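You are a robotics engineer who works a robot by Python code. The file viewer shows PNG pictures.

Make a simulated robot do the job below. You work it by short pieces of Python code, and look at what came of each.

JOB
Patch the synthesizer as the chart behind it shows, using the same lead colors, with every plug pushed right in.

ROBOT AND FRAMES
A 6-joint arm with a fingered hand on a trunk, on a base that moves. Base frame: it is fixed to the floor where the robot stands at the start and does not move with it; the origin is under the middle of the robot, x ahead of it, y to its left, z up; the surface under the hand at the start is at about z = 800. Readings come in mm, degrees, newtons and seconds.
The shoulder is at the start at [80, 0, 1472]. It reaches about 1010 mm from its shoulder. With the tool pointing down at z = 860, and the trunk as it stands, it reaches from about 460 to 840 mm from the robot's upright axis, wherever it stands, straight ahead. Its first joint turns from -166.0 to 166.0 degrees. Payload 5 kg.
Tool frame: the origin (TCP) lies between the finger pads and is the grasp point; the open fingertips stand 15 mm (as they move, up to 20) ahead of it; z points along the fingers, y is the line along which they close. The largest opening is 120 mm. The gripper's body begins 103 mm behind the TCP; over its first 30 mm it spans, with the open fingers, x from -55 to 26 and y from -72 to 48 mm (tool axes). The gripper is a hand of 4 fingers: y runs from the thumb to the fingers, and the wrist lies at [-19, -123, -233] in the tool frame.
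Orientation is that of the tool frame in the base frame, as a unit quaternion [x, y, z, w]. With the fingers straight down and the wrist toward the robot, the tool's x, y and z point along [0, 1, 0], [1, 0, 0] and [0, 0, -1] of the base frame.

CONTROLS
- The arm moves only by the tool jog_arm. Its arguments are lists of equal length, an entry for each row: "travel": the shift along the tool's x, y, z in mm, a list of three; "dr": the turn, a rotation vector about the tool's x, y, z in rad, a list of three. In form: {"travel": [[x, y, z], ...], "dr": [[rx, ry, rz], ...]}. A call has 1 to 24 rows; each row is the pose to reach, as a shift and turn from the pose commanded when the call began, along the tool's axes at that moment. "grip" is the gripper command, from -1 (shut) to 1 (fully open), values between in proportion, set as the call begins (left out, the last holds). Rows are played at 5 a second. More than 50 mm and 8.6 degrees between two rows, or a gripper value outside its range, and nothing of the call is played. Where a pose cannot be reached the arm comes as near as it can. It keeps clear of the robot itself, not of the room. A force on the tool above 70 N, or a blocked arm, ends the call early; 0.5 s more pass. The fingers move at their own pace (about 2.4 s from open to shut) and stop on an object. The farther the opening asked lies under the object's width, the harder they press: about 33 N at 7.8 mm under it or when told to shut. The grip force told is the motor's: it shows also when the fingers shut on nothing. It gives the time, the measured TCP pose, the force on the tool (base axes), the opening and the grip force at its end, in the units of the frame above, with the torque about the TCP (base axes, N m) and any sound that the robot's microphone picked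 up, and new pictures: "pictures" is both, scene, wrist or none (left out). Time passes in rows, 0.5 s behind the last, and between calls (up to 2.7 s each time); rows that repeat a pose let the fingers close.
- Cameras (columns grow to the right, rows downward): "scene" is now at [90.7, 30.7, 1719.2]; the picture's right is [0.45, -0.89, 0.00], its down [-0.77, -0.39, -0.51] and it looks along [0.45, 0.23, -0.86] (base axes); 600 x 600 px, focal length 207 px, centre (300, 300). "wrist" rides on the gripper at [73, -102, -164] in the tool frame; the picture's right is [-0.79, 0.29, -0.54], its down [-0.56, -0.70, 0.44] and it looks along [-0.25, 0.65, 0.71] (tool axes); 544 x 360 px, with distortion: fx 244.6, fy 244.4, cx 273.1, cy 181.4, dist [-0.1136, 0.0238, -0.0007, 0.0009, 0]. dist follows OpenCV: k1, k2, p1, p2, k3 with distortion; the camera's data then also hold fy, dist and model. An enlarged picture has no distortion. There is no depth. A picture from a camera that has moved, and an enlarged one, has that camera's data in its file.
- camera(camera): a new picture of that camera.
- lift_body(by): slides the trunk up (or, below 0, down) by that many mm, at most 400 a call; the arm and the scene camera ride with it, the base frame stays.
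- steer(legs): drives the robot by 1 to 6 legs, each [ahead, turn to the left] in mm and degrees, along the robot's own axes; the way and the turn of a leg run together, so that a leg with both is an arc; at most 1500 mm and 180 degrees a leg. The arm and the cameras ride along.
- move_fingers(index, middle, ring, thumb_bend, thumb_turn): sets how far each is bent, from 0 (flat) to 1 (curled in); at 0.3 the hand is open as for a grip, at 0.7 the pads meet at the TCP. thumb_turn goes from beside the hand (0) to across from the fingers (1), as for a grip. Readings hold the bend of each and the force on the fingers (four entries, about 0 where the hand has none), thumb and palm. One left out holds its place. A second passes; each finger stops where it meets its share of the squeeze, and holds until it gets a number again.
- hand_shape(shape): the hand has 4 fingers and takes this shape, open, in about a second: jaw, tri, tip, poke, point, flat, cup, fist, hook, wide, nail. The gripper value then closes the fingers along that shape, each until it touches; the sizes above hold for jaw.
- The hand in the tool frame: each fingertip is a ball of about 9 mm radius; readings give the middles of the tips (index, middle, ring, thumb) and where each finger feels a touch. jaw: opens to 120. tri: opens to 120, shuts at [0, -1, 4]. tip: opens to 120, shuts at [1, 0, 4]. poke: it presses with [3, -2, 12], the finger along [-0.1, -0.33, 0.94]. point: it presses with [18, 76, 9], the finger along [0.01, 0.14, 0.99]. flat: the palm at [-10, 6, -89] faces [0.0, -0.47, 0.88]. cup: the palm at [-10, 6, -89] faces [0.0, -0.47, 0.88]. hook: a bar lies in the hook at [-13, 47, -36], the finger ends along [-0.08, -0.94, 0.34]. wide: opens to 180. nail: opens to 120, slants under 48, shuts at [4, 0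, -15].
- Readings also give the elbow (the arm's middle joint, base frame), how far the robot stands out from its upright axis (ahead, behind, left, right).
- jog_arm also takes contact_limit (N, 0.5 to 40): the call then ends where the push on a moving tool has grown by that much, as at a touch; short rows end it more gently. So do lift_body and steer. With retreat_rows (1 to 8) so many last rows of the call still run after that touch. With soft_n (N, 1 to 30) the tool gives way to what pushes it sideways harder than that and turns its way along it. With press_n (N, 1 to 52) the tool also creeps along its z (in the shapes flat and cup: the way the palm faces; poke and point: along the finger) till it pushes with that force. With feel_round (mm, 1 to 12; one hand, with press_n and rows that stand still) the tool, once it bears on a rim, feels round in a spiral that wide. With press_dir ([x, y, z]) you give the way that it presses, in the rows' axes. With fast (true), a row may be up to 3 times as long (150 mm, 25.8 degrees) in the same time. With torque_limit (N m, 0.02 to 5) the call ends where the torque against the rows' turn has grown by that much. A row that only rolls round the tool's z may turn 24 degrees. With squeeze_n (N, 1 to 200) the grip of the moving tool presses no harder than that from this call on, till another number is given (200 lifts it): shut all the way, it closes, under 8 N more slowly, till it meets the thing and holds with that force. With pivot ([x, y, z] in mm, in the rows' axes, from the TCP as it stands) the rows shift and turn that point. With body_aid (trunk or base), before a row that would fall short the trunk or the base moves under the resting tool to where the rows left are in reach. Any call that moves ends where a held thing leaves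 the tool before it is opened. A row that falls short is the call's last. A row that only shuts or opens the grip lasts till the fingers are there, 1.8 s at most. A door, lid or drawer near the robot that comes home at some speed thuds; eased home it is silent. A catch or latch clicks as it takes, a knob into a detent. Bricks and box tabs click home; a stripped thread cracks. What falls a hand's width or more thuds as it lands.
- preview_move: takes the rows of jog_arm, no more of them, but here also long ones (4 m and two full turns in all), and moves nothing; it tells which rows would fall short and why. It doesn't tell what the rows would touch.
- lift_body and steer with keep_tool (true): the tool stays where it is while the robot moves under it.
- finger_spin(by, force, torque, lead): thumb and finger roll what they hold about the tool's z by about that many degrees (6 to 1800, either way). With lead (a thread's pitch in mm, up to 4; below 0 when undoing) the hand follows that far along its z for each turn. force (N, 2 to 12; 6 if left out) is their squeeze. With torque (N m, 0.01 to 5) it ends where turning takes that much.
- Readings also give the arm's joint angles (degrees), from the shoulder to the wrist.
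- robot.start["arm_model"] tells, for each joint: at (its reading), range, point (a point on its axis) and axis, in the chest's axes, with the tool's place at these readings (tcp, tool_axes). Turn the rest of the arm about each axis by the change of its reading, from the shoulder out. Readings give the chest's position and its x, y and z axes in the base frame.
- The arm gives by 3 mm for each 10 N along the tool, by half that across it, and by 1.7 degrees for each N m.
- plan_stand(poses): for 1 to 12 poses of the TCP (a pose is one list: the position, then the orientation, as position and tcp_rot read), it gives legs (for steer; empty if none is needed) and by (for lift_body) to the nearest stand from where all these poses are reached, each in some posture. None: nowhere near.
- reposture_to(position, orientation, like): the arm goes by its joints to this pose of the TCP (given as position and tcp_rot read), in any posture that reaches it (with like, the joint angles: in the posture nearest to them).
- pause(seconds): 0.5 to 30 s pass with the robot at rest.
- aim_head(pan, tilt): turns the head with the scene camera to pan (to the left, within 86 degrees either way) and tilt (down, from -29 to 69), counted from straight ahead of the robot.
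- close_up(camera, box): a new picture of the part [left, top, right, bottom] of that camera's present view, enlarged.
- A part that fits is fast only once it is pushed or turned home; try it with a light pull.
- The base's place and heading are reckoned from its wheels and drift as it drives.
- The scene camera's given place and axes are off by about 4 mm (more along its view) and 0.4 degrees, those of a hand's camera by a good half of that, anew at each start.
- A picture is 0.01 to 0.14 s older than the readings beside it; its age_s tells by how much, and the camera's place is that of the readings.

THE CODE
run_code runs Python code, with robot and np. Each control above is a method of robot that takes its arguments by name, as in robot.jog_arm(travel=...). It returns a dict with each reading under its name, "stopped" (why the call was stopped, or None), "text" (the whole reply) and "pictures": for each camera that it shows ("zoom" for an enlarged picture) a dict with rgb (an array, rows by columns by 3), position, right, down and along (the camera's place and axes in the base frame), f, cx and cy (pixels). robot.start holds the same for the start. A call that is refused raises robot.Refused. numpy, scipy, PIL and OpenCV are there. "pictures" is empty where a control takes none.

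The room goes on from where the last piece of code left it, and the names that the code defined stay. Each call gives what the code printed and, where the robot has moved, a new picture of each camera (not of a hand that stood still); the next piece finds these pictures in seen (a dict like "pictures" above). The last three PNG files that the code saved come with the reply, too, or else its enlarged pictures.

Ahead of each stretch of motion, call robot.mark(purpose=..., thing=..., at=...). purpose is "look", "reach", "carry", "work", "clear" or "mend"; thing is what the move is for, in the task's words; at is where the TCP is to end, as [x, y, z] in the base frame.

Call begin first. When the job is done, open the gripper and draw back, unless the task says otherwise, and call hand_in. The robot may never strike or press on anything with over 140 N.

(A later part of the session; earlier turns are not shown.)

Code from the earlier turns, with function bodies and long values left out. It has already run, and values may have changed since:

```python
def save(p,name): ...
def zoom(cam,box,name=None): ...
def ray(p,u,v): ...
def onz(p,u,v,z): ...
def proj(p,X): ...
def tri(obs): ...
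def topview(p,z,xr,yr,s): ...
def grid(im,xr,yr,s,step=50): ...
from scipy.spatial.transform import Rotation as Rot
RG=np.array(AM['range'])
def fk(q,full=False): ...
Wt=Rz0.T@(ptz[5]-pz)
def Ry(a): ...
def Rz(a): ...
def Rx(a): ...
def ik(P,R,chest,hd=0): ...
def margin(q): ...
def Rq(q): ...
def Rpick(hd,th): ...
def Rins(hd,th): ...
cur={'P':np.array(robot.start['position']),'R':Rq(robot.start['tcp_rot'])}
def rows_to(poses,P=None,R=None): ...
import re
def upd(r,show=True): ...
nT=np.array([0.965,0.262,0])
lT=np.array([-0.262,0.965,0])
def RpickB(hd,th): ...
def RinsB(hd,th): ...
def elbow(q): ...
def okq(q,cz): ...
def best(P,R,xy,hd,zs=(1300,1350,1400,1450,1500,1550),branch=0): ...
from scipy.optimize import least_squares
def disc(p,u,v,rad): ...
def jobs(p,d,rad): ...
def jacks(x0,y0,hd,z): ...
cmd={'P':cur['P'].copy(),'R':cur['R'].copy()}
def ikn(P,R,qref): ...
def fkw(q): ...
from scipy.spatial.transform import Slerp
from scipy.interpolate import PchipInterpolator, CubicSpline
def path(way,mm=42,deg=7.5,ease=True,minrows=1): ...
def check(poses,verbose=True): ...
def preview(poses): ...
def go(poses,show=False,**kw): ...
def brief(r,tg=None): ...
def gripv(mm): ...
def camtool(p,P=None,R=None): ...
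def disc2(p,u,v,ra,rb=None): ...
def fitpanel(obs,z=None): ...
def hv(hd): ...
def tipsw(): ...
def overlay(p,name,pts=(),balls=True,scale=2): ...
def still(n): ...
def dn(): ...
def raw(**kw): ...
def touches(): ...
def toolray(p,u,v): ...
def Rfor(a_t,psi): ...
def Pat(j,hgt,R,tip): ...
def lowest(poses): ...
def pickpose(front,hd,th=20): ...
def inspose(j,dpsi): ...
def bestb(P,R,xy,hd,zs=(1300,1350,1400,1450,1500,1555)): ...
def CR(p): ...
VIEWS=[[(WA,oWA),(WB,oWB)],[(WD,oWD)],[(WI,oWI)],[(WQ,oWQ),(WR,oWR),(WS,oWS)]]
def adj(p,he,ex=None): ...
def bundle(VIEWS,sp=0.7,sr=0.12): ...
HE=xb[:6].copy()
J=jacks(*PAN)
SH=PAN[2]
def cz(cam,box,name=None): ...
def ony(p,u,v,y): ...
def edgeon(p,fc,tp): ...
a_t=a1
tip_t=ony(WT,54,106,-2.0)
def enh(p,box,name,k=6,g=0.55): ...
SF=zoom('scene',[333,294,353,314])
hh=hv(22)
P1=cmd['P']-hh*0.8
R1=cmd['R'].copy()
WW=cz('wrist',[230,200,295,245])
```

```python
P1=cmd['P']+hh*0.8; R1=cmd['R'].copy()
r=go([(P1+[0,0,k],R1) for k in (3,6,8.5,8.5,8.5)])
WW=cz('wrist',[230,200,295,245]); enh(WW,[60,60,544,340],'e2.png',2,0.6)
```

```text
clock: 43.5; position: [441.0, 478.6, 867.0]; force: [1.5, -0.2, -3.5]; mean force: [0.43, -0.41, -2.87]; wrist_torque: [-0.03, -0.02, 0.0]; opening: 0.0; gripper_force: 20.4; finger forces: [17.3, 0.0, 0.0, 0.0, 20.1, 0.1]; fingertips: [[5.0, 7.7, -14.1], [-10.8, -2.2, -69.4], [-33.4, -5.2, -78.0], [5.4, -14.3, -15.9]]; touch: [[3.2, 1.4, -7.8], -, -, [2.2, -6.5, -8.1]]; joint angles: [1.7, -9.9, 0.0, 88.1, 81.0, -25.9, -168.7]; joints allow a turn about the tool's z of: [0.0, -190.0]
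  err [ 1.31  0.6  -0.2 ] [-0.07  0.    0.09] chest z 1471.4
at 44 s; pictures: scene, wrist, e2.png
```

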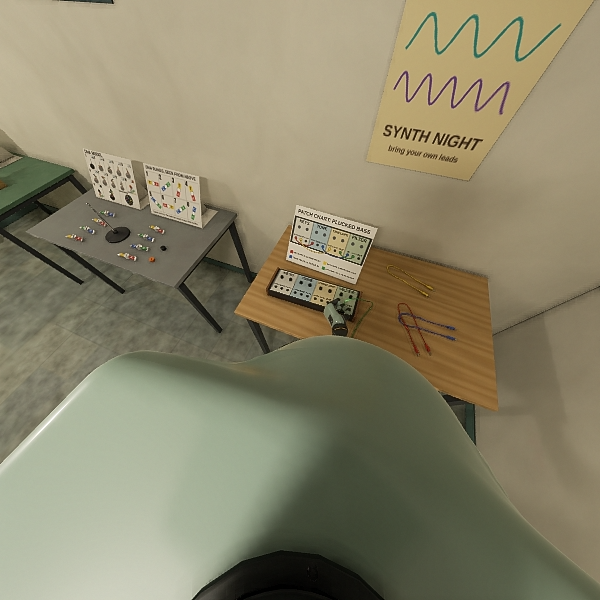

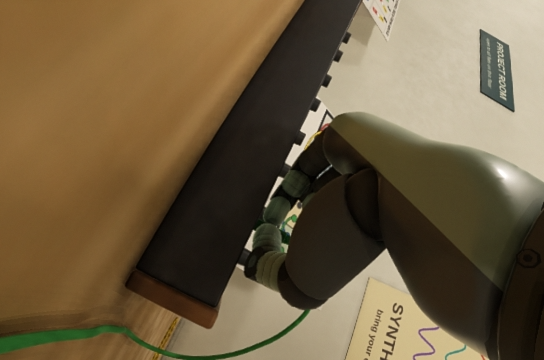

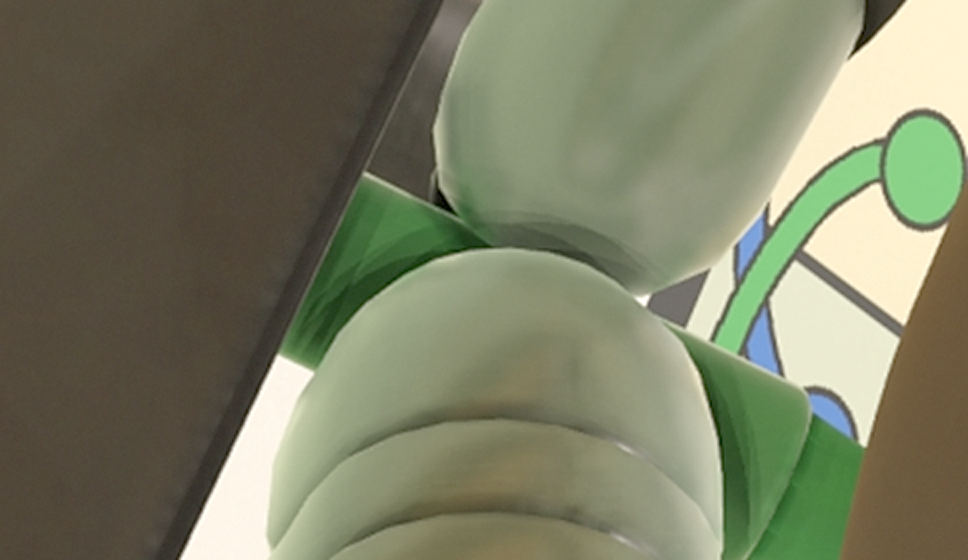

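```python
def inspose(j,dpsi,hgt=-18):
    R=Rfor(a_t,SH+dpsi); return Pat(j,hgt,R,tip_t),R
def ikv(P,R,xy,hd,zs):
    out=[]
    for cz_ in zs:
        for b,q in enumerate(ik(P,R,np.array([xy[0],xy[1],cz_]),hd)):
            e=elbow(q); c=max(e[0]-15,abs(e[1])-145)/5
            i=[0,1,3,4,5,6]; lo=RG[:,0].copy(); lo[3]=18
            m=min(np.min(q[i]-lo[i]),np.min(RG[i,1]-q[i]),c+5 if c>0 else c,(e[2]+cz_-930)/5,abs(q[5])-8)
            out.append((m,cz_,b,q))
    return max(out,key=lambda v:v[0]) if out else (-99,0,0,None)
def standok(n,t,hd):
    h=hv(hd-15.2); s=hv(hd-15.2+90)
    col=max(n+x*h[0]+y*s[0] for x in (-296,-50) for y in (-130,130))
    ok=col<320
    for leg in ((397,811),(397,-290)):
        d=np.array([leg[0]-n,leg[1]-t,0]); ok&=max(abs(d@h)-296,abs(d@s)-338)>50
    return ok
PK={'gN':[pickpose((297,370),102)],'bF':[pickpose((686,1),-71)],'b2':[pickpose((600,110),-66)],'rL':[pickpose((467,97),-136)],'r2':[pickpose((520,260),-72)],'yN':[pickpose((795,170),-93)],'y2':[pickpose((720,260),-52)],
 'i9':[inspose(9,d) for d in (-25,-35)],'i8':[inspose(8,d) for d in (-15,-30)],'i6':[inspose(6,d) for d in (-8,-25)],'i5':[inspose(5,d) for d in (-15,-30)],'i3':[inspose(3,d) for d in (-8,-25)],'i1':[inspose(1,d) for d in (-5,-25)],'i0':[inspose(0,d) for d in (-25,-35)]}
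import time; t0=time.time()
res=[]
for n in (-50,50,125,200,275,350):
  for t in range(100,601,100):
    for hd in (-75,-45,-15,15,45,75,105):
        if not standok(n,t,hd): continue
        xy=n*nT+t*lT
        ms=np.array([max(ikv(P,R,xy,hd,(1330,1400,1470,1550))[0] for P,R in L) for L in PK.values()])
        res.append(((ms>6).sum(),n,t,hd,ms))
res.sort(key=lambda r:(-r[0],-np.sum(np.clip(r[4],-10,15))))
print(list(PK),time.time()-t0)
for r in res[:20]: print(r[:4],np.round(r[4]).astype(int))
k=list(PK).index('yN'); print('yN'); 
for r in sorted(res,key=lambda r:-r[4][k])[:5]: print(r[:4],np.round(r[4]).astype(int))
k=list(PK).index('rL'); print('rL'); 
for r in sorted(res,key=lambda r:-r[4][k])[:8]: print(r[:4],np.round(r[4]).astype(int))
```

```text
['gN', 'bF', 'b2', 'rL', 'r2', 'yN', 'y2', 'i9', 'i8', 'i6', 'i5', 'i3', 'i1', 'i0'] 2.509183168411255
(np.int64(13), 275, 300, 15) [10 23 21  7  9 -1 18 14 22 31 27 23 20 16]
(np.int64(13), 275, 300, 45) [ 12  17  22   7  12 -99  14   9  18  23  17  14  19  24]
(np.int64(12), 200, 300, -15) [ 18  12  17  13   5 -99  16  27  28  27  26  24  20  12]
(np.int64(12), 275, 300, -15) [10 19 19  6  5 -4 16 23 28 33 30 28 21 10]
(np.int64(12), 200, 400, -15) [  8  15  18   5  12 -99  11  22  22  26  29  27  25  20]
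(np.int64(12), 200, 300, 15) [ 23  16  19  -5   8 -99  17  21  19  18  17  18  18  19]
(np.int64(11), 200, 200, 15) [ 18  17  14   6   1 -99  11  16  17  18  18  19  19  19]
(np.int64(11), 275, 100, 45) [10 16 11  1  1  1  8 16 17 20 26 26 30 26]
(np.int64(11), 200, 100, 45) [ 23  12  10   4   5 -99  10  14  16  21  29  29  31  27]
(np.int64(11), 200, 400, 15) [ 20   3  22  -7  14 -99  13  21  19  21  22  19  17  18]
(np.int64(11), 125, 100, 15) [ 17   2   7   8  13 -99   3  19  20  22  23  25  25  25]
(np.int64(11), 125, 200, -15) [ 12  10   6  14   7 -99  -3  19  19  18  18  17  14  19]
(np.int64(11), 200, 100, 15) [ 30   7   8   2   4 -99   8  18  18  19  19  20  20  25]
(np.int64(11), 200, 400, 45) [ 23 -99  18   5  16 -99  18  24  22  23   9   8   8  16]
(np.int64(11), 125, 200, 15) [ -3  14   7   6   2 -99  10  12  14  17  20  22  23  24]
(np.int64(10), 275, 200, 15) [-1 18 16  2  1  0 12 27 27 23 20 19 17 18]
(np.int64(10), 275, 200, -15) [ 4 17 12  1  2  3 10 30 30 28 21 17 12 12]
(np.int64(10), 275, 100, 15) [18 14  8  0  1 -5  6 21 20 19 17 17 17 25]
(np.int64(10), 350, 200, 15) [-7 21 16  2  3  1 13 12 21 29 22 19 15 18]
(np.int64(10), 275, 200, 45) [-9 17 18  5  3 -7 15 18 17 14 18 21 27 28]
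yN
(np.int64(10), 275, 200, -15) [ 4 17 12  1  2  3 10 30 30 28 21 17 12 12]
(np.int64(11), 275, 100, 45) [10 16 11  1  1  1  8 16 17 20 26 26 30 26]
(np.int64(10), 350, 200, 15) [-7 21 16  2  3  1 13 12 21 29 22 19 15 18]
(np.int64(10), 275, 200, 15) [-1 18 16  2  1  0 12 27 27 23 20 19 17 18]
(np.int64(13), 275, 300, 15) [10 23 21  7  9 -1 18 14 22 31 27 23 20 16]
rL
(np.int64(11), 125, 200, -15) [ 12  10   6  14   7 -99  -3  19  19  18  18  17  14  19]
(np.int64(9), 200, 300, -45) [-15  12  15  14   2 -99   5  34  30  28  28  25  17  -2]
(np.int64(12), 200, 300, -15) [ 18  12  17  13   5 -99  16  27  28  27  26  24  20  12]
(np.int64(9), 125, 100, -45) [ 33   4   3  12   1 -99 -99  15  15  12   6   6  14   6]
(np.int64(10), 125, 100, 45) [-28   8   4  12   9 -99  -4  16  19  25  32  30  29  24]
(np.int64(10), 200, 200, 45) [ 27   9  16  10   3 -99  15   6  -1  10  17  22  31  32]
(np.int64(9), 125, 100, -15) [ 19   0   0   9  -5 -99  -4  18  18  17  14  16  20  20]
(np.int64(9), 50, 200, -45) [ 11 -99   6   8  -5 -99 -99  19  16  13  13  10   9  17]
at 44 s; pictures: none, as the robot has not moved
```

```python
c0=cur['chest'].copy(); hd0=cur['hd']; print(c0,hd0,c0@nT,c0@lT)
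for d in (200,280):
  xy=c0+d*hv(hd0); print('d',d,xy@nT,xy@lT)
  for k,L in PK.items():
    P,R=L[0]; W=P+R@Wt; line=k+' W(n,l,z)=%s '%np.round([W@nT,W@lT,W[2]])
    for cz_ in (1400,1472,1550):
        s=ik(P,R,np.array([xy[0],xy[1],cz_]),hd0)
        if s: line+=' | %d %s e%s'%(cz_,np.round(s[0][[0,1,3,4,5,6]]).astype(int).tolist(),np.round(elbow(s[0])[:2]).astype(int).tolist())
    print(line)
```

```text
[-150.1  306.6 1471.4] 10.684062583761074 -64.51729999999998 335.1952
d 200 134.85153799464985 319.48448911019415
gN W(n,l,z)=[ 255.  173. 1007.]  | 1400 [69, -34, 125, 41, -94, -62] e[11, 182] | 1472 [69, -32, 112, 41, -86, -69] e[16, 170] | 1550 [69, -28, 95, 43, -77, -77] e[25, 144]
bF W(n,l,z)=[ 777.  -58. 1007.] 
b2 W(n,l,z)=[ 711.   79. 1007.]  | 1400 [21, 25, 64, -37, -110, 146] e[276, -74] | 1472 [21, 29, 45, -35, -98, 155] e[297, -82]
rL W(n,l,z)=[ 634.  -81. 1007.]  | 1400 [39, 30, 56, -5, -127, -157] e[267, -150] | 1472 [39, 37, 32, -5, -109, -155] e[294, -172]
r2 W(n,l,z)=[ 686.  234. 1007.]  | 1400 [5, 14, 81, -30, -127, 163] e[216, -12] | 1472 [5, 16, 67, -26, -115, 170] e[226, -13] | 1550 [5, 22, 43, -24, -99, 178] e[267, -17]
yN W(n,l,z)=[ 963.   25. 1007.] 
y2 W(n,l,z)=[ 832.  214. 1007.]  | 1400 [5, 43, 33, -34, -100, 156] e[384, -25]
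i9 W(n,l,z)=[306. 350. 957.]  | 1400 [-26, -39, 118, -61, -7, -20] e[-123, -101] | 1472 [-26, -35, 104, -137, -9, 57] e[-102, -91] | 1550 [-26, -29, 86, -161, -20, 82] e[-67, -73]
i8 W(n,l,z)=[313. 350. 957.]  | 1400 [-25, -38, 118, 47, -6, -130] e[-121, -95] | 1472 [-25, -34, 103, 145, -8, 132] e[-99, -85] | 1550 [-25, -28, 86, 166, -19, 110] e[-64, -68]
i6 W(n,l,z)=[320. 387. 957.]  | 1400 [-40, -35, 117, -23, -7, -58] e[-75, -129] | 1472 [-40, -31, 102, -150, -5, 69] e[-58, -115] | 1550 [-40, -26, 84, -171, -17, 90] e[-29, -90]
i5 W(n,l,z)=[308. 455. 957.]  | 1400 [-61, -29, 114, -71, -32, -6] e[1, -145] | 1472 [-61, -26, 100, -89, -30, 16] e[10, -127] | 1550 [-61, -21, 82, -110, -32, 40] e[28, -95]
i3 W(n,l,z)=[315. 492. 957.]  | 1400 [-65, -24, 111, -66, -30, -12] e[25, -120] | 1472 [-65, -22, 97, -86, -27, 12] e[32, -104] | 1550 [-65, -16, 79, -111, -29, 39] e[47, -71]
i1 W(n,l,z)=[317. 554. 957.]  | 1400 [-71, -16, 106, -64, -34, -13] e[55, -74] | 1472 [-71, -14, 92, -82, -31, 8] e[60, -59] | 1550 [-71, -9, 73, -105, -32, 35] e[72, -25]
i0 W(n,l,z)=[291. 665. 957.]  | 1400 [-82, -3, 93, -73, -63, 0] e[83, 19] | 1472 [-82, 0, 79, -80, -61, 14] e[85, 35] | 1550 [-82, 5, 57, -89, -59, 32] e[90, 76]
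d 280 214.59907319250982 313.2002047542718
gN W(n,l,z)=[ 255.  173. 1007.]  | 1400 [102, -35, 125, 35, -114, -89] e[121, 197] | 1472 [102, -33, 112, 33, -105, -95] e[118, 183] | 1550 [102, -28, 96, 32, -95, -102] e[113, 156]
bF W(n,l,z)=[ 777.  -58. 1007.]  | 1400 [33, 37, 44, -37, -99, 146] e[312, -148]
b2 W(n,l,z)=[ 711.   79. 1007.]  | 1400 [24, 14, 82, -39, -112, 139] e[202, -54] | 1472 [24, 15, 68, -37, -102, 148] e[210, -58] | 1550 [24, 21, 44, -36, -88, 158] e[246, -74]
rL W(n,l,z)=[ 634.  -81. 1007.]  | 1400 [44, 20, 73, -11, -133, -165] e[205, -122] | 1472 [44, 22, 57, -9, -120, -162] e[216, -132] | 1550 [44, 34, 21, -8, -95, -159] e[267, -182]
r2 W(n,l,z)=[ 686.  234. 1007.]  | 1400 [6, 3, 96, -31, -129, 160] e[137, -6] | 1472 [6, 3, 83, -27, -118, 167] e[142, -7] | 1550 [6, 7, 65, -25, -105, 174] e[168, -9]
yN W(n,l,z)=[ 963.   25. 1007.] 
y2 W(n,l,z)=[ 832.  214. 1007.]  | 1400 [5, 25, 65, -36, -111, 147] e[285, -19] | 1472 [5, 28, 47, -34, -99, 156] e[306, -21]
i9 W(n,l,z)=[306. 350. 957.]  | 1400 [-79, -47, 120, -83, -57, 19] e[30, -264] | 1472 [-79, -42, 105, -90, -56, 30] e[35, -238] | 1550 [-79, -35, 87, -97, -57, 44] e[42, -198]
i8 W(n,l,z)=[313. 350. 957.]  | 1400 [-72, -46, 120, -87, -40, 17] e[-4, -254] | 1472 [-72, -41, 105, -98, -41, 32] e[4, -228] | 1550 [-72, -35, 87, -110, -43, 48] e[17, -189]
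i6 W(n,l,z)=[320. 387. 957.]  | 1400 [-77, -41, 119, -82, -39, 10] e[26, -233] | 1472 [-77, -37, 104, -95, -39, 26] e[31, -209] | 1550 [-77, -31, 86, -109, -41, 44] e[40, -170]
i5 W(n,l,z)=[308. 455. 957.]  | 1400 [-89, -32, 115, -77, -59, 7] e[78, -184] | 1472 [-89, -29, 101, -84, -57, 20] e[78, -163] | 1550 [-89, -23, 83, -92, -56, 35] e[79, -125]
i3 W(n,l,z)=[315. 492. 957.]  | 1400 [-88, -27, 113, -75, -52, 2] e[75, -150] | 1472 [-88, -24, 99, -84, -49, 16] e[76, -131] | 1550 [-88, -19, 80, -95, -49, 33] e[77, -94]
i1 W(n,l,z)=[317. 554. 957.]  | 1400 [-89, -18, 107, -72, -51, -3] e[79, -91] | 1472 [-89, -16, 93, -82, -48, 12] e[79, -75] | 1550 [-89, -11, 74, -94, -47, 31] e[80, -39]
i0 W(n,l,z)=[291. 665. 957.]  | 1400 [-95, -3, 94, -75, -76, 4] e[78, 18] | 1472 [-95, -1, 79, -78, -73, 16] e[77, 33] | 1550 [-95, 5, 57, -83, -70, 33] e[74, 74]
at 44 s; pictures: none, as the robot has not moved
```

```python
def pv(qs,label=''):
    poses=[fkw(q) for q in qs]; t,d=rows_to(poses,cmd['P'],cmd['R'])
    tx=robot.preview_move(travel=t,dr=d)['text'].split('\n')[0]; m=re.search(r'row (\d+)',tx)
    if m:
        i=int(m.group(1))-1; P,R=fk(qs[i]); print(label,'row',i,'tcp(chest axes)',np.round(P+[0,0,cur['chest'][2]]),tx[tx.find('('):][:80])
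    else: print(label,tx,np.round(fk(qs[-1])[0]+[0,0,cur['chest'][2]]))
def interp(qa,qb,n): return [qa+(qb-qa)*s for s in np.linspace(0,1,n+1)[1:]]
def ikc(P,R,b=0): return ik(np.array(P,float),R,np.array([0,0,cur['chest'][2]]),0)[b]
# fingers pointing backward at the column, from the front
Rb=np.column_stack([[0,1,0],[0,0,-1],[-1,0,0]]).astype(float)
for P in ([150,0,680],[50,0,680],[-50,0,680],[-120,0,680]):
    s=ik(np.array(P,float),Rb,np.array([0,0,cur['chest'][2]]),0); print(P,[np.round(q) for q in s])
qa=np.array([0,10,0,40,170,-60,-150.]); 
qs=interp(cur['q'],qa,6)
qe=[ikc([x,0,680],Rb) for x in range(100,-141,-20)]
qe=[np.array([q[0],q[1],0,q[3],q[4]%360 if q[4]<0 else q[4],q[5],q[6]-360 if q[6]>0 else q[6]]) for q in qe]
print(np.round(qe[0]),np.round(qe[-1]))
```

```text
[150, 0, 680] [array([  4.,   8.,   0.,  36.,  -3., -97.,  -3.]), array([  4.,   8.,   0.,  36., 177.,  97., 177.])]
[50, 0, 680] [array([   5.,   -8.,    0.,   55.,   -4., -100.,   -4.]), array([  5.,  -8.,   0.,  55., 176., 100., 176.])]
[-50, 0, 680] [array([ 11., -20.,   0.,  64.,  -9., -96.,  -7.]), array([ 11., -20.,   0.,  64., 171.,  96., 173.])]
[-120, 0, 680] [array([ 30., -27.,   0.,  66., -24., -88., -19.]), array([ 30., -27.,   0.,  66., 156.,  88., 161.])]
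[   4.   -1.    0.   48.  356. -100.   -3.] [ 56. -28.   0.  66. 317. -79. -32.]
at 44 s; pictures: none, as the robot has not moved
```

```python
qm=np.array([10,10,0,70,40,-60,-80.])
for z in (700,780):
    Rb2=Rb
    qe=[ikc([x,19,z],Rb2) for x in range(120,-61,-15)]
    qs=interp(cur['q'],qm,4)+interp(qm,qe[0],4)+qe[1:]
    pv(qs,'front z=%d'%z); print(np.round(qe[-1]))
# from the right side, fingers pointing left
Rs=np.column_stack([[1,0,0],[0,0,-1],[0,1,0]]).astype(float)
for x in (-100,-200):
    qe=[ikc([x,y,780],Rs) for y in range(-260,-39,-20)]
    qs=interp(cur['q'],qm,4)+interp(qm,qe[0],8)+qe[1:]
    pv(qs,'side x=%d'%x); print(np.round(qe[0]),np.round(qe[-1]))
```

```text
front z=700 row 16 tcp(chest axes) [-15.  19. 700.] (row 17: the arm would meet the robot's body; short by 13.0 mm and 0.0 degrees; 
[   0.  -24.    0.   71.   -0. -100.   -0.]
front z=780 row 7 tcp(chest axes) [120.  19. 780.] (row 8: joint 5 at its end (1 is at the shoulder); short by 45.0 mm and 16.0 deg
[   0.  -32.    0.   92.   -0. -113.   -0.]
Traceback (most recent call last):
  File "code54", line 11, in <module>
    qs=interp(cur['q'],qm,4)+interp(qm,qe[0],8)+qe[1:]
                                       ~~^^^
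IndexError: list index out of range
at 44 s; pictures: scene, wrist
```

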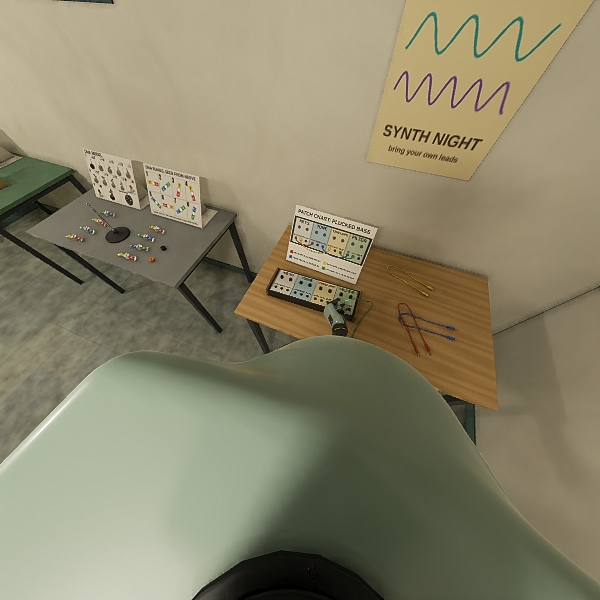

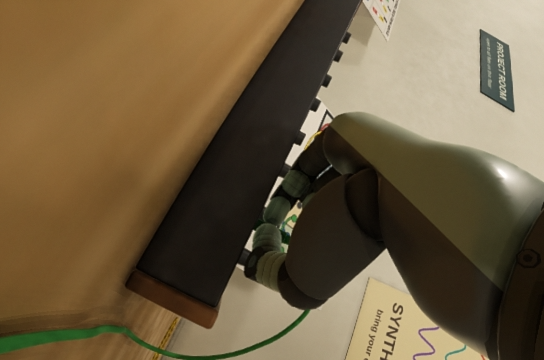

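```python
for d in (290,310,330):
  xy=c0+d*hv(hd0); print('d',d,xy@nT,xy@lT)
  for k in ('gN','bF','b2','rL','r2','y2','i9','i0'):
    P,R=PK[k][0]; line=k
    for cz_ in (1440,1472,1510,1550):
        s=ik(P,R,np.array([xy[0],xy[1],cz_]),hd0)
        if s: line+=' | %d %s'%(cz_,np.round(s[0][[0,1,3,4,5,6]]).astype(int).tolist())
    print(line)
def jpath(qs,mm=44,deg=8.0,dq=13,ease=True):
    Q=np.array([ikn(cmd['P'],cmd['R'],cur['q'])]+list(qs))
    T=np.r_[0,np.cumsum([max(np.abs(Q[i+1]-Q[i]).max(),1e-3) for i in range(len(Q)-1)])]
    f=PchipInterpolator(T,Q); ts=np.linspace(0,T[-1],401); Qs=f(ts); F_=[fkw(q) for q in Qs]
    Ps=np.array([p for p,r in F_]); Rs=Rot.from_matrix([r for p,r in F_])
    ds=np.maximum.reduce([np.linalg.norm(np.diff(Ps,axis=0),axis=1)/mm,np.degrees((Rs[:-1].inv()*Rs[1:]).magnitude())/deg,np.abs(np.diff(Qs,axis=0)).max(1)/dq])+1e-9
    S=np.r_[0,np.cumsum(ds)]; n=int(np.ceil(S[-1]+(1 if ease else 0))); w=np.ones(n)
    if ease and n>2: w[0]=w[-1]=0.5
    tk=np.interp(np.cumsum(w)/w.sum()*S[-1],S,ts)
    return [fkw(f(t)) for t in tk]
```

```text
d 290 224.5675150922423 312.41466920978155
gN | 1440 [106, -34, 118, 32, -111, -96] | 1472 [106, -32, 112, 31, -107, -98] | 1510 [106, -31, 104, 30, -102, -101] | 1550 [106, -28, 96, 30, -97, -105]
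bF | 1440 [33, 38, 34, -37, -92, 151]
b2 | 1440 [25, 13, 76, -38, -107, 143] | 1472 [25, 14, 70, -37, -103, 147] | 1510 [25, 15, 60, -36, -97, 151] | 1550 [25, 19, 48, -36, -89, 157]
rL | 1440 [45, 20, 67, -10, -126, -165] | 1472 [45, 21, 59, -10, -120, -163] | 1510 [45, 24, 48, -9, -112, -162] | 1550 [45, 31, 28, -9, -99, -160]
r2 | 1440 [6, 1, 91, -29, -123, 164] | 1472 [6, 2, 85, -28, -118, 167] | 1510 [6, 3, 77, -26, -112, 170] | 1550 [6, 5, 67, -25, -105, 174]
y2 | 1440 [5, 24, 59, -35, -106, 151] | 1472 [5, 26, 51, -34, -100, 155] | 1510 [5, 30, 36, -34, -92, 161]
i9 | 1440 [-92, -44, 112, -82, -68, 27] | 1472 [-92, -42, 105, -84, -68, 31] | 1510 [-92, -39, 97, -86, -67, 37] | 1550 [-92, -35, 87, -89, -67, 43]
i0 | 1440 [-97, -2, 86, -76, -76, 11] | 1472 [-97, -1, 79, -78, -74, 17] | 1510 [-97, 2, 69, -80, -73, 24] | 1550 [-97, 5, 57, -83, -72, 33]
d 310 244.50439889170727 310.84359812080095
gN | 1440 [113, -33, 117, 29, -115, -102] | 1472 [113, -31, 111, 28, -111, -105] | 1510 [113, -30, 104, 27, -106, -108] | 1550 [113, -27, 95, 26, -100, -111]
bF | 1440 [34, 34, 43, -38, -95, 147] | 1472 [34, 38, 29, -38, -87, 153]
b2 | 1440 [26, 10, 80, -38, -107, 142] | 1472 [26, 11, 74, -37, -103, 145] | 1510 [26, 12, 65, -37, -97, 150] | 1550 [26, 15, 53, -36, -90, 155]
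rL | 1440 [47, 17, 70, -12, -127, -167] | 1472 [47, 18, 63, -11, -121, -166] | 1510 [47, 21, 52, -10, -113, -164] | 1550 [47, 26, 36, -10, -102, -162]
r2 | 1440 [7, -1, 94, -29, -123, 163] | 1472 [7, -1, 88, -28, -119, 166] | 1510 [7, 0, 80, -26, -113, 170] | 1550 [7, 2, 70, -25, -106, 173]
y2 | 1440 [6, 21, 65, -36, -107, 150] | 1472 [6, 22, 57, -35, -102, 153] | 1510 [6, 25, 45, -34, -95, 158] | 1550 [6, 34, 21, -34, -82, 167]
i9 | 1440 [-116, -44, 112, -74, -90, 31] | 1472 [-116, -41, 105, -74, -89, 35] | 1510 [-116, -38, 97, -74, -88, 40] | 1550 [-116, -34, 87, -75, -86, 46]
i0 | 1440 [-100, -1, 85, -76, -79, 12] | 1472 [-100, 0, 78, -77, -77, 17] | 1510 [-100, 2, 69, -79, -76, 25] | 1550 [-100, 6, 57, -81, -74, 33]
d 330 264.44128269117226 309.27252703182035
gN | 1440 [120, -31, 117, 25, -119, -109] | 1472 [120, -30, 111, 24, -115, -111] | 1510 [120, -29, 103, 23, -109, -114] | 1550 [120, -26, 95, 23, -104, -116]
bF | 1440 [35, 30, 50, -38, -96, 144] | 1472 [35, 33, 39, -38, -90, 149]
b2 | 1440 [27, 7, 84, -39, -107, 140] | 1472 [27, 8, 77, -38, -103, 144] | 1510 [27, 9, 69, -37, -97, 148] | 1550 [27, 12, 58, -37, -91, 153]
rL | 1440 [48, 15, 73, -13, -128, -169] | 1472 [48, 16, 66, -13, -122, -168] | 1510 [48, 18, 56, -12, -114, -166] | 1550 [48, 22, 42, -11, -104, -164]
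r2 | 1440 [7, -4, 97, -30, -123, 163] | 1472 [7, -4, 91, -28, -118, 166] | 1510 [7, -3, 83, -27, -113, 169] | 1550 [7, 0, 74, -25, -106, 173]
y2 | 1440 [6, 17, 70, -36, -108, 148] | 1472 [6, 19, 63, -35, -104, 152] | 1510 [6, 21, 52, -34, -97, 157] | 1550 [6, 26, 36, -34, -88, 163]
i9 | 1440 [-133, -42, 112, -67, -106, 35] | 1472 [-133, -40, 105, -66, -104, 39] | 1510 [-133, -37, 97, -65, -102, 44] | 1550 [-133, -33, 87, -64, -99, 50]
i0 | 1440 [-103, -1, 85, -76, -82, 13] | 1472 [-103, 0, 78, -77, -80, 18] | 1510 [-103, 3, 68, -78, -79, 25] | 1550 [-103, 6, 56, -80, -77, 34]
at 44 s; pictures: none, as the robot has not moved
```

```python
SG=zoom('scene',[324,287,362,325],'sg.png')
WX=cz('wrist',[225,150,325,300],'wx.png')
SS=zoom('scene',[266,262,346,322],'ss.png')
print(SG['f'],[proj(SG,x) for x in (J[10],J[11],J[8],tipsw()[0],tipsw()[3])])
```

```text
3266.4 [array([305.01, 314.57]), array([409.37, 345.94]), array([ 71.2 , 244.29]), array([270.67, 295.24]), array([329.65, 339.46])]
at 44 s; pictures: sg.png, wx.png, ss.png
```

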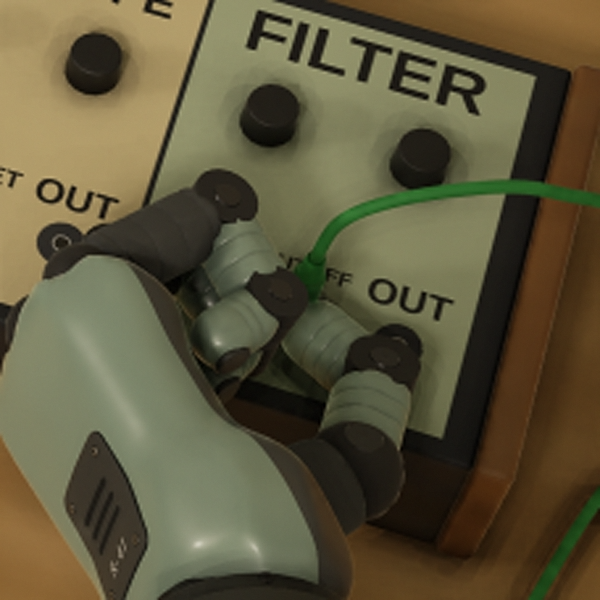

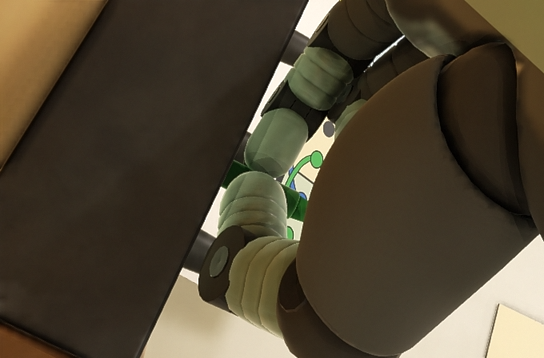

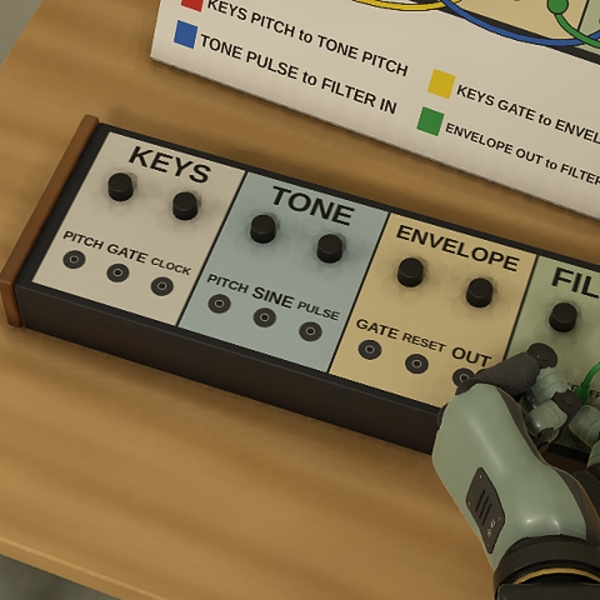

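```python
def autoj(p,idx,Jx=None,rmm=7.2,show=False):
    Jx=J if Jx is None else Jx; o={}
    for i in idx:
        c=proj(p,Jx[i]); d=(Jx[i]-p['position'])@p['along']; ra=rmm*p['f']/d*1.05
        v=(Jx[i]-p['position']); rb=ra*abs(v[2])/np.linalg.norm(v)
        if not(ra<c[0]<p['rgb'].shape[1]-ra and ra<c[1]<p['rgb'].shape[0]-ra): continue
        try:
            cc,ax=disc2(p,c[0],c[1],ra,rb)
            if cc is not None: cc,ax=disc2(p,cc[0],cc[1],ra,rb)
        except Exception as e: cc=None
        if cc is None: continue
        good=abs(max(ax)/(2*ra)-1)<0.25 and abs(min(ax)/(2*rb)-1)<0.3
        if show: print(i,cc,cc-c,ax/(2*ra),good)
        if good: o[i]=cc
    return o
oSS=autoj(SS,range(8),show=True)
def fitcam(obs,Jx):
    def f(x):
        e=list(x[:3]/4.0)+list(x[3:]/0.4)
        for p,o in obs:
            q=adj(p,x)
            for i,c in o.items(): e+=list((proj(q,Jx[i])-c)/0.3)
        return np.array(e)
    s=least_squares(f,np.zeros(6)); return s.x,s.cost
HS,c_=fitcam([(SS,oSS)],J); print(HS,c_)
Sg=adj(SG,HS)
def onx(p,u,v,x):
    o,d=toolray(p,u,v); return o+d*(x-o[0])/d[0]
print('thumb IP',onx(Sg,381,355,-8),onx(WX,219,261,14),'MCP',onx(Sg,365,437,-10))
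print('ring PIP',onx(Sg,229,196,-46),'DIP',onx(Sg,281,290,-45),'relief top',onz(Sg,316,257,J[10,2]+37)-J[10])
print('index DIP',onx(WX,275,92,16),'plug axis in tool',cur['R'].T@(J[10]+[0,0,14]-cur['P']))
```

```text
0 [ 74.24 259.63] [-1.31 -0.69] [0.81 1.  ] True
1 [117.97 272.97] [-1.69 -0.6 ] [0.82 0.99] True
2 [162.16 286.45] [-2.07 -0.52] [0.82 0.99] True
3 [219.49 303.86] [-2.54 -0.48] [0.83 0.98] True
4 [264.77 317.66] [-2.92 -0.4 ] [0.84 0.98] True
5 [310.56 331.64] [-3.27 -0.3 ] [0.84 0.98] True
6 [369.96 349.74] [-3.73 -0.2 ] [0.84 1.  ] True
7 [416.85 363.96] [-4.14 -0.19] [0.85 1.  ] True
[ 1.59  0.44 -6.63 -0.    0.02 -0.2 ] 1.7130118669819154
thumb IP [ -8.   -34.21 -20.93] [ 14.   -38.91 -22.9 ] MCP [-10.   -47.33 -55.  ]
ring PIP [-46.    20.46 -40.22] DIP [-45.   -9.5 -60.2] relief top [-0.82 -0.43 37.  ]
index DIP [ 16.    24.02 -21.48] plug axis in tool [ 1.03 -1.95 -7.11]
at 44 s; pictures: none, as the robot has not moved
```

```python
def m0(P,R,xy,hd,zs):
    out=[]
    for cz_ in zs:
        s=ik(P,R,np.array([xy[0],xy[1],cz_]),hd)
        if not s: continue
        q=s[0]; e=elbow(q); c=max(e[0]-15,abs(e[1])-145)/5
        W=P+R@Wt; rr=np.linalg.norm((W-np.array([xy[0],xy[1],0])-80*hv(hd))[:2])
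        i=[0,1,3,4,5,6]; lo=RG[:,0].copy(); lo[3]=18
        out.append((min(np.min(q[i]-lo[i]),np.min(RG[i,1]-q[i]),c+5 if c>0 else c,abs(q[5])-8,(rr-60)/4),cz_,q))
    return max(out,key=lambda v:v[0]) if out else (-99,0,None)
PK2={'bF':pickpose((686,1),-71),'b2':pickpose((600,110),-66),'rL':pickpose((467,97),-136),'r2':pickpose((470,230),-58),'y2':pickpose((720,260),-52),
 'i9':inspose(9,-22),'i6':inspose(6,10),'i5':inspose(5,-10),'i3':inspose(3,-10),'i1':inspose(1,20),'i0':inspose(0,-10)}
res=[]
for L in range(240,361,20):
  for turn in range(-50,11,5):
    for pre in (-20,-10,0,10,20):
        h1=hd0+pre; ch=L*(np.sinc(turn/360.)); xy=c0+ch*hv(h1+turn/2); hd=h1+turn
        if not standok(xy@nT,xy@lT,hd): continue
        ms=np.array([m0(P,R,xy,hd,(1472,1510,1555))[0] for P,R in PK2.values()])
        res.append((ms.min()-0.02*abs(pre),L,turn,pre,round(xy@nT),round(xy@lT),round(hd),ms))
res.sort(key=lambda r:-r[0]); print(list(PK2))
for r in res[:8]+[r for r in res if r[3]==0][:6]: print(r[1:7],np.round(r[7]).astype(int))
```

```text
['bF', 'b2', 'rL', 'r2', 'y2', 'i9', 'i6', 'i5', 'i3', 'i1', 'i0']
(340, -30, 10, 267, 280, -9) [18 14  6  5 10  9  5 31 25 14 15]
(320, -30, 10, 247, 283, -9) [20 13  8  5  9  7  6 30 24 11 15]
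(300, -45, 20, 226, 300, -14) [13 15 11  5 13  5  6 29 25  7 16]
(320, -45, 20, 245, 297, -14) [19 14  9  5 10  5  5 30 26 10 16]
(280, -15, 0, 209, 277, -4) [ 9 14 11  4 11  8  5 23 21  6 16]
(320, 5, -10, 248, 269, 6) [20 14  8  5 10  6  4 24 22 12 17]
(320, -15, 0, 248, 269, -4) [18 13  7  4  9  9  8 27 23 11 15]
(280, 5, -10, 209, 277, 6) [ 6 15 12  5 12  4  4 18 19  6 18]
(280, -15, 0, 209, 277, -4) [ 9 14 11  4 11  8  5 23 21  6 16]
(320, -15, 0, 248, 269, -4) [18 13  7  4  9  9  8 27 23 11 15]
(320, -10, 0, 251, 282, 1) [21 14  8  6 11  5  3 27 23 12 17]
(300, -20, 0, 224, 260, -9) [16 12  7  2 10 13  5 25 22  8 14]
(280, -10, 0, 211, 289, 1) [ 2 16 13  6 13  3  6 21 21  5 18]
(340, -10, 0, 270, 279, 1) [19 15  7  4 12  7  2 30 24 15 16]
at 44 s; pictures: none, as the robot has not moved
```

```python
L_,turn=320,-15
xyN=c0+L_*np.sinc(turn/360.)*hv(hd0+turn/2); hdN=hd0+turn
Pb,Rb_=PK2['bF']
qpre=ik(Pb+[0,0,75],Rb_,np.array([xyN[0],xyN[1],1471.5]),hdN)[0]; print(qpre,fkw(qpre)[0])
R1=cmd['R'].copy(); P1=cmd['P'].copy(); hh=hv(-2)
qa=ikn(P1-hh*22+[0,0,12],R1,cur['q']); qb=ikn(P1-hh*45+[0,0,70],R1,qa); print(qa,qb)
qc=np.array([14,-6,0,112,25,-62,-60.]); qd=np.array([16,12,0,90,-10,-88,50.])
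pp=jpath([qa,qb,qc,qd,qpre]); check(pp); lowest(pp)
for a_,b_ in ((0,24),): preview(pp[a_:b_])
```

```text
[  13.96   24.46    0.     66.23  -37.92 -108.81  142.73] [424.48 140.4  869.99]
[   0.74  -13.43    0.     93.35   77.37  -25.21 -164.37] [  -0.36  -18.22    0.    107.03   59.85  -27.47 -144.73]
[420. 479. 877.] [   1.  -13.   93.   78.  -25. -165.] m 7 dq 5
[403. 480. 917.] [  -0.  -17.  102.   68.  -26. -155.] m -3 dq 10
[394. 479. 936.] [  -0.  -18.  107.   58.  -28. -142.] m -5 dq 13
[395. 474. 932.] [   1.  -18.  109.   51.  -31. -129.] m -4 dq 13
[399. 462. 928.] [   3.  -16.  110.   46.  -36. -117.] m -2 dq 12
[405. 447. 925.] [   6.  -14.  111.   41.  -41. -106.] m 5 dq 11
[409. 431. 922.] [  8. -13. 111.  38. -46. -96.] m 8 dq 10
[412. 414. 920.] [ 10. -11. 112.  34. -51. -87.] m 10 dq 9
[414. 398. 918.] [ 12.  -9. 112.  31. -55. -78.] m 13 dq 9
[415. 385. 917.] [ 13.  -8. 112.  28. -59. -69.] m 15 dq 9
[416. 374. 917.] [ 14.  -6. 112.  25. -62. -60.] m 17 dq 9
[416. 366. 916.] [ 14.  -5. 112.  22. -65. -51.] m 19 dq 9
[417. 359. 913.] [ 15.  -3. 111.  19. -67. -43.] m 21 dq 9
[418. 351. 909.] [ 15.  -2. 110.  16. -69. -35.] m 23 dq 8
[419. 345. 904.] [ 15.  -1. 109.  14. -71. -27.] m 25 dq 8
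[420. 338. 899.] [ 15.   1. 107.  11. -73. -19.] m 27 dq 8
[422. 332. 893.] [ 15.   2. 105.   9. -75. -11.] m 27 dq 8
[424. 325. 888.] [ 16.   3. 104.   6. -76.  -3.] m 27 dq 8
[426. 319. 882.] [ 16.   5. 102.   4. -78.   4.] m 28 dq 8
[428. 312. 876.] [ 16.   6. 100.   2. -80.  12.] m 28 dq 8
[431. 305. 871.] [ 16.   7.  98.  -1. -81.  20.] m 28 dq 8
[433. 298. 866.] [ 16.   8.  96.  -3. -83.  27.] m 29 dq 8
[436. 290. 861.] [ 16.  10.  94.  -5. -85.  35.] m 29 dq 8
[438. 282. 858.] [ 16.  11.  92.  -8. -86.  42.] m 29 dq 8
[441. 273. 855.] [ 16.  12.  90. -10. -88.  50.] m 27 dq 7
[443. 264. 853.] [ 16.  13.  88. -12. -90.  57.] m 25 dq 7
[445. 254. 852.] [ 16.  14.  87. -14. -91.  65.] m 24 dq 7
[446. 243. 850.] [ 16.  15.  85. -17. -93.  72.] m 22 dq 7
[447. 233. 849.] [ 16.  16.  83. -19. -95.  79.] m 20 dq 7
[447. 222. 849.] [ 16.  17.  81. -21. -96.  87.] m 19 dq 7
[447. 211. 849.] [ 15.  18.  79. -24. -98.  94.] m 17 dq 7
[445. 199. 849.] [  15.   19.   77.  -26. -100.  102.] m 15 dq 7
[443. 188. 851.] [  15.   20.   75.  -28. -101.  109.] m 14 dq 7
[440. 177. 853.] [  15.   21.   73.  -30. -103.  117.] m 12 dq 7
[437. 166. 857.] [  15.   22.   71.  -32. -105.  124.] m 10 dq 7
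[432. 155. 861.] [  14.   23.   69.  -35. -106.  132.] m 9 dq 7
[427. 145. 867.] [  14.   24.   67.  -37. -108.  139.] m 7 dq 7
[424. 140. 870.] [  14.   24.   66.  -38. -109.  143.] m 6 dq 4
cam [238. 383. 858.]; camc [246. 382. 837.]; wrist [197. 368. 966.]; knuck [318. 523. 876.]; thenar [324. 423. 880.]; ring [402. 211. 876.]; 
would fall short: row 3, 4 (row 3: the arm would meet the robot's body; short by 10.0 mm and 1.0 degrees; another posture of the arm reaches the last pose; with body_aid the robot looks for a place from which the rows are in reach)
at 44 s; pictures: scene, wrist
```

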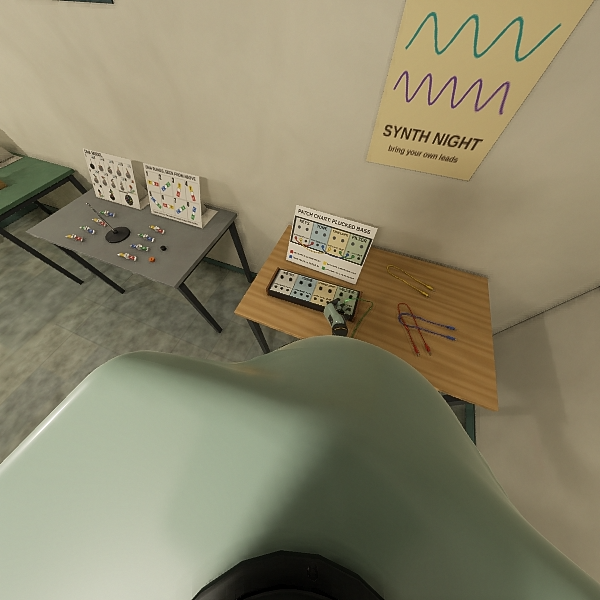

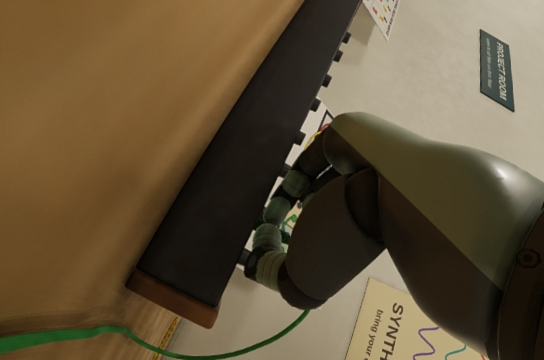

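```python
qa=ikn(P1-hh*20+[0,0,8],R1,cur['q'])
sl=Slerp([0,1],Rot.from_matrix([R1,Rpick(105,20)]))
qb=ikn(P1-hh*32+[0,0,65],sl(0.15).as_matrix(),qa)
qc=ikn(np.array([425,420,975.]),sl(0.6).as_matrix(),qb)
qc2=ikn(np.array([440,330,960.]),Rpick(85,20),qc)
qd=ikn(np.array([445,230,905.]),Rpick(0,20),qc2+[0,0,0,0,0,0,80])
pp=jpath([qa,qb,qc,qc2,qd,qpre]); qs=check(pp); lowest(pp); preview(pp)
```

```text
[420. 478. 875.] [   1.  -13.   92.   79.  -25. -166.] m 6 dq 4
[416. 486. 906.] [  -1.  -14.   99.   68.  -25. -153.] m 5 dq 13
[412. 488. 917.] [  -2.  -15.  102.   58.  -26. -141.] m -1 dq 13
[410. 485. 922.] [  -2.  -15.  105.   49.  -27. -128.] m -1 dq 13
[408. 481. 927.] [  -3.  -16.  107.   41.  -27. -115.] m -1 dq 13
[408. 479. 937.] [  -3.  -15.  110.   36.  -29. -102.] m -1 dq 13
[412. 476. 947.] [ -1. -14. 112.  32. -34. -90.] m 6 dq 12
[417. 469. 955.] [  0. -12. 114.  28. -41. -80.] m 9 dq 10
[420. 458. 961.] [  2. -10. 116.  26. -48. -71.] m 12 dq 9
[422. 446. 967.] [  4.  -8. 117.  24. -54. -62.] m 15 dq 8
[424. 433. 971.] [  6.  -6. 118.  23. -60. -55.] m 17 dq 8
[425. 422. 974.] [  8.  -5. 118.  22. -64. -47.] m 19 dq 8
[427. 411. 976.] [ 10.  -3. 118.  22. -66. -40.] m 21 dq 7
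[430. 396. 976.] [ 12.  -2. 117.  22. -69. -33.] m 23 dq 7
[433. 380. 975.] [ 15.  -1. 116.  21. -71. -27.] m 24 dq 6
[436. 364. 973.] [ 17.   0. 115.  21. -73. -21.] m 26 dq 6
[439. 349. 970.] [ 19.   1. 114.  21. -74. -15.] m 27 dq 6
[440. 337. 967.] [ 21.   2. 113.  21. -76.  -9.] m 27 dq 6
[440. 330. 963.] [ 22.   3. 112.  21. -77.  -2.] m 27 dq 7
[440. 331. 958.] [ 22.   4. 110.  20. -79.   6.] m 28 dq 7
[439. 331. 950.] [ 22.   4. 109.  18. -80.  14.] m 28 dq 8
[439. 327. 940.] [ 21.   4. 109.  13. -81.  22.] m 28 dq 8
[440. 319. 930.] [ 19.   4. 108.   8. -81.  30.] m 28 dq 8
[440. 308. 921.] [ 17.   4. 107.   1. -82.  38.] m 28 dq 8
[441. 296. 914.] [ 15.   5. 106.  -6. -82.  45.] m 28 dq 8
[442. 283. 910.] [ 13.   5. 105. -13. -83.  53.] m 28 dq 8
[444. 269. 909.] [ 12.   5. 105. -20. -84.  61.] m 28 dq 8
[445. 257. 910.] [ 10.   5. 104. -26. -84.  69.] m 28 dq 8
[446. 246. 912.] [  8.   5. 102. -32. -85.  77.] m 28 dq 8
[447. 237. 912.] [  7.   5. 101. -36. -86.  86.] m 28 dq 9
[446. 231. 907.] [  6.   6.  99. -38. -88.  94.] m 27 dq 9
[444. 226. 898.] [  7.   7.  96. -38. -89. 103.] m 26 dq 8
[444. 217. 888.] [  7.   9.  93. -38. -92. 110.] m 23 dq 7
[444. 205. 879.] [  8.  11.  88. -38. -95. 116.] m 20 dq 7
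[443. 192. 873.] [  9.  14.  84. -38. -98. 123.] m 17 dq 6
[440. 177. 869.] [  10.   17.   79.  -38. -101.  129.] m 14 dq 6
[435. 163. 867.] [  12.   20.   74.  -38. -104.  134.] m 11 dq 6
[429. 148. 869.] [  13.   23.   69.  -38. -107.  140.] m 8 dq 6
[424. 140. 870.] [  14.   24.   66.  -38. -109.  143.] m 6 dq 3
cam [238. 383. 856.]; camc [246. 382. 835.]; wrist [197. 368. 964.]; knuck [317. 523. 874.]; thenar [324. 423. 878.]; ring [389. 193. 882.]; 
every row is in reach
at 44 s; pictures: scene, wrist
```

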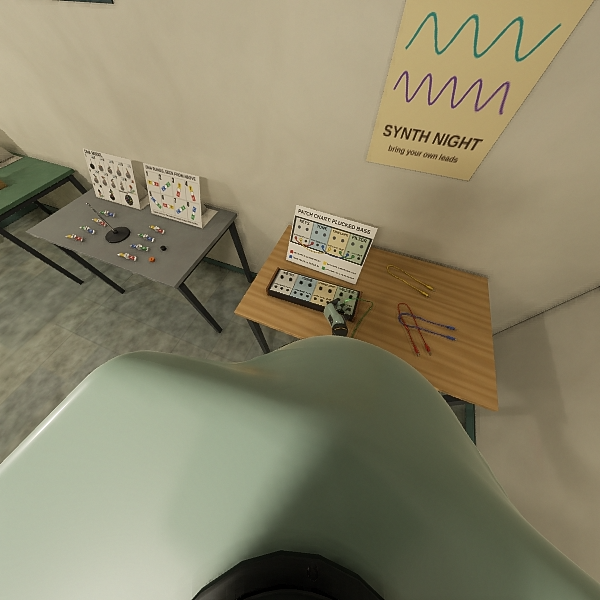

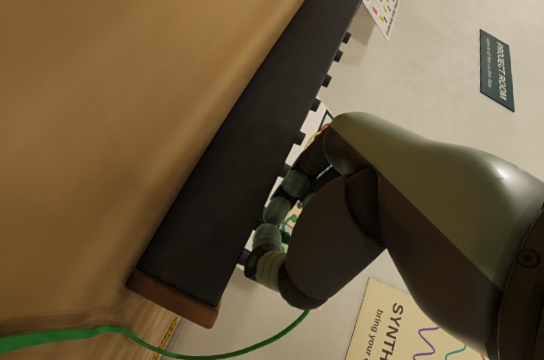

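```python
robot.mark(purpose='clear',thing='green plug in FILTER CUTOFF',at=[440,330,960])
r=go([(P1-[0,0,1],R1)]*3,grip=gripv(21))
pp=jpath([qa,qb,qc,qc2]); r=go(pp)
```

```text
clock: 44.6; position: [439.8, 478.1, 867.1]; force: [0.5, 0.3, 0.3]; mean force: [-0.14, 0.33, -0.43]; wrist_torque: [-0.04, -0.05, 0.04]; opening: 17.9; gripper_force: 0.1; finger forces: [0.1, 0.0, 0.0, 0.0, 0.1, 0.1]; fingertips: [[4.2, 17.3, -14.9], [-10.8, -3.7, -65.3], [-32.9, -6.3, -74.0], [5.6, -21.2, -16.2]]; joint angles: [1.8, -9.9, 0.0, 88.1, 81.3, -26.0, -169.0]; joints allow a turn about the tool's z of: [0.0, -190.0]
  err [0.11 0.1  0.9 ] [-0.14 -0.15  0.19] chest z 1471.5
clock: 48.9; position: [441.4, 329.4, 962.7]; force: [-0.6, -0.1, 0.4]; wrist_torque: [0.01, -0.01, 0.0]; opening: 22.3; gripper_force: 0.1; finger forces: [0.0, 0.1, 0.1, 0.0, 0.1, 0.0]; fingertips: [[3.5, 19.8, -14.5], [-10.7, -4.5, -55.8], [-33.1, -7.9, -65.2], [3.6, -19.6, -15.4]]; joint angles: [22.5, 3.6, 0.0, 110.9, 20.8, -78.2, 2.0]; joints allow a turn about the tool's z of: [80.0, -100.0]
  err [ 1.81 -0.64  2.63] [ 0.12 -0.27  0.42] chest z 1471.5
at 49 s; pictures: scene, wrist
```

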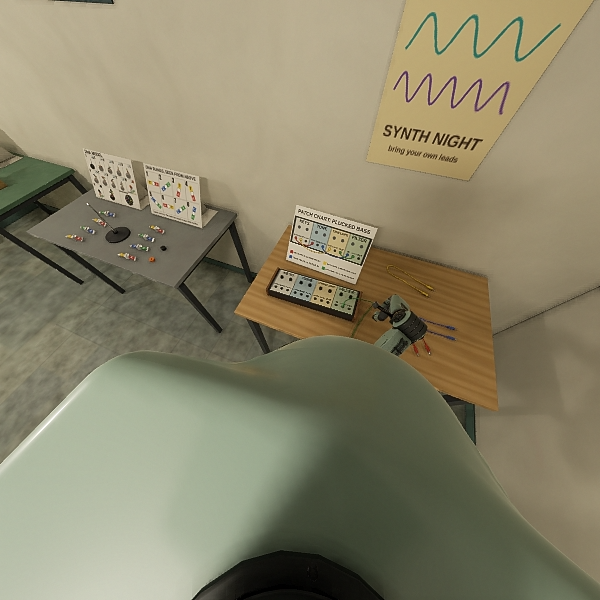

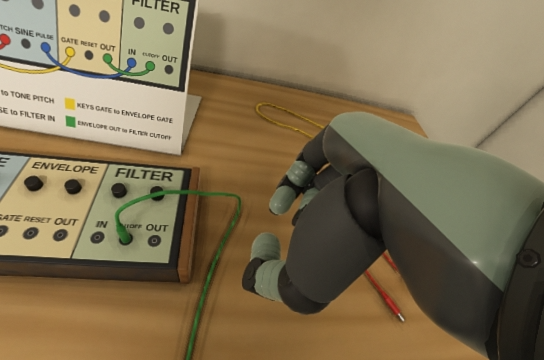

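```python
WYraw=zoom('wrist',[0,190,190,275],'wy.png'); WY=adj(WYraw,HE); oWY=autoj(WY,[7,8,9,11],show=True); VIEWS.append([(WYraw,oWY)])
robot.mark(purpose='reach',thing='blue lead plug',at=[float(v) for v in Pb])
qd2=np.array([12,8,0,97,-22,-88,75.])
pp=jpath([qd2,qpre]); qs=check(pp,False); print(len(pp),min(P[2] for P,R in pp)); preview(pp)
r=go(pp)
```

```text
7 [ 99.6 179. ] [ 5.67 -2.8 ] [0.8  1.45] False
8 [190.36 180.96] [ 5.21 -2.24] [0.82 1.37] False
9 [298.77 183.29] [ 4.72 -1.58] [0.85 1.27] False
11 [452.46 186.6 ] [ 4.16 -0.64] [0.89 1.14] True
20 861.4079241333001
every row is in reach
clock: 53.4; position: [427.2, 139.9, 874.1]; force: [0.8, -0.5, 0.0]; wrist_torque: [-0.04, 0.05, 0.0]; opening: 22.3; gripper_force: 0.1; finger forces: [0.1, 0.0, 0.1, 0.0, 0.0, 0.1]; fingertips: [[3.5, 19.8, -14.5], [-10.7, -4.5, -55.8], [-33.1, -7.9, -65.2], [3.6, -19.6, -15.4]]; joint angles: [13.8, 24.5, 0.0, 66.5, -38.2, -108.8, 142.4]; joints allow a turn about the tool's z of: [30.0, -300.0]
  err [ 2.8  -0.17  4.01] [-0.19 -0.08  0.41] chest z 1471.5
at 53 s; pictures: scene, wrist, wy.png
```

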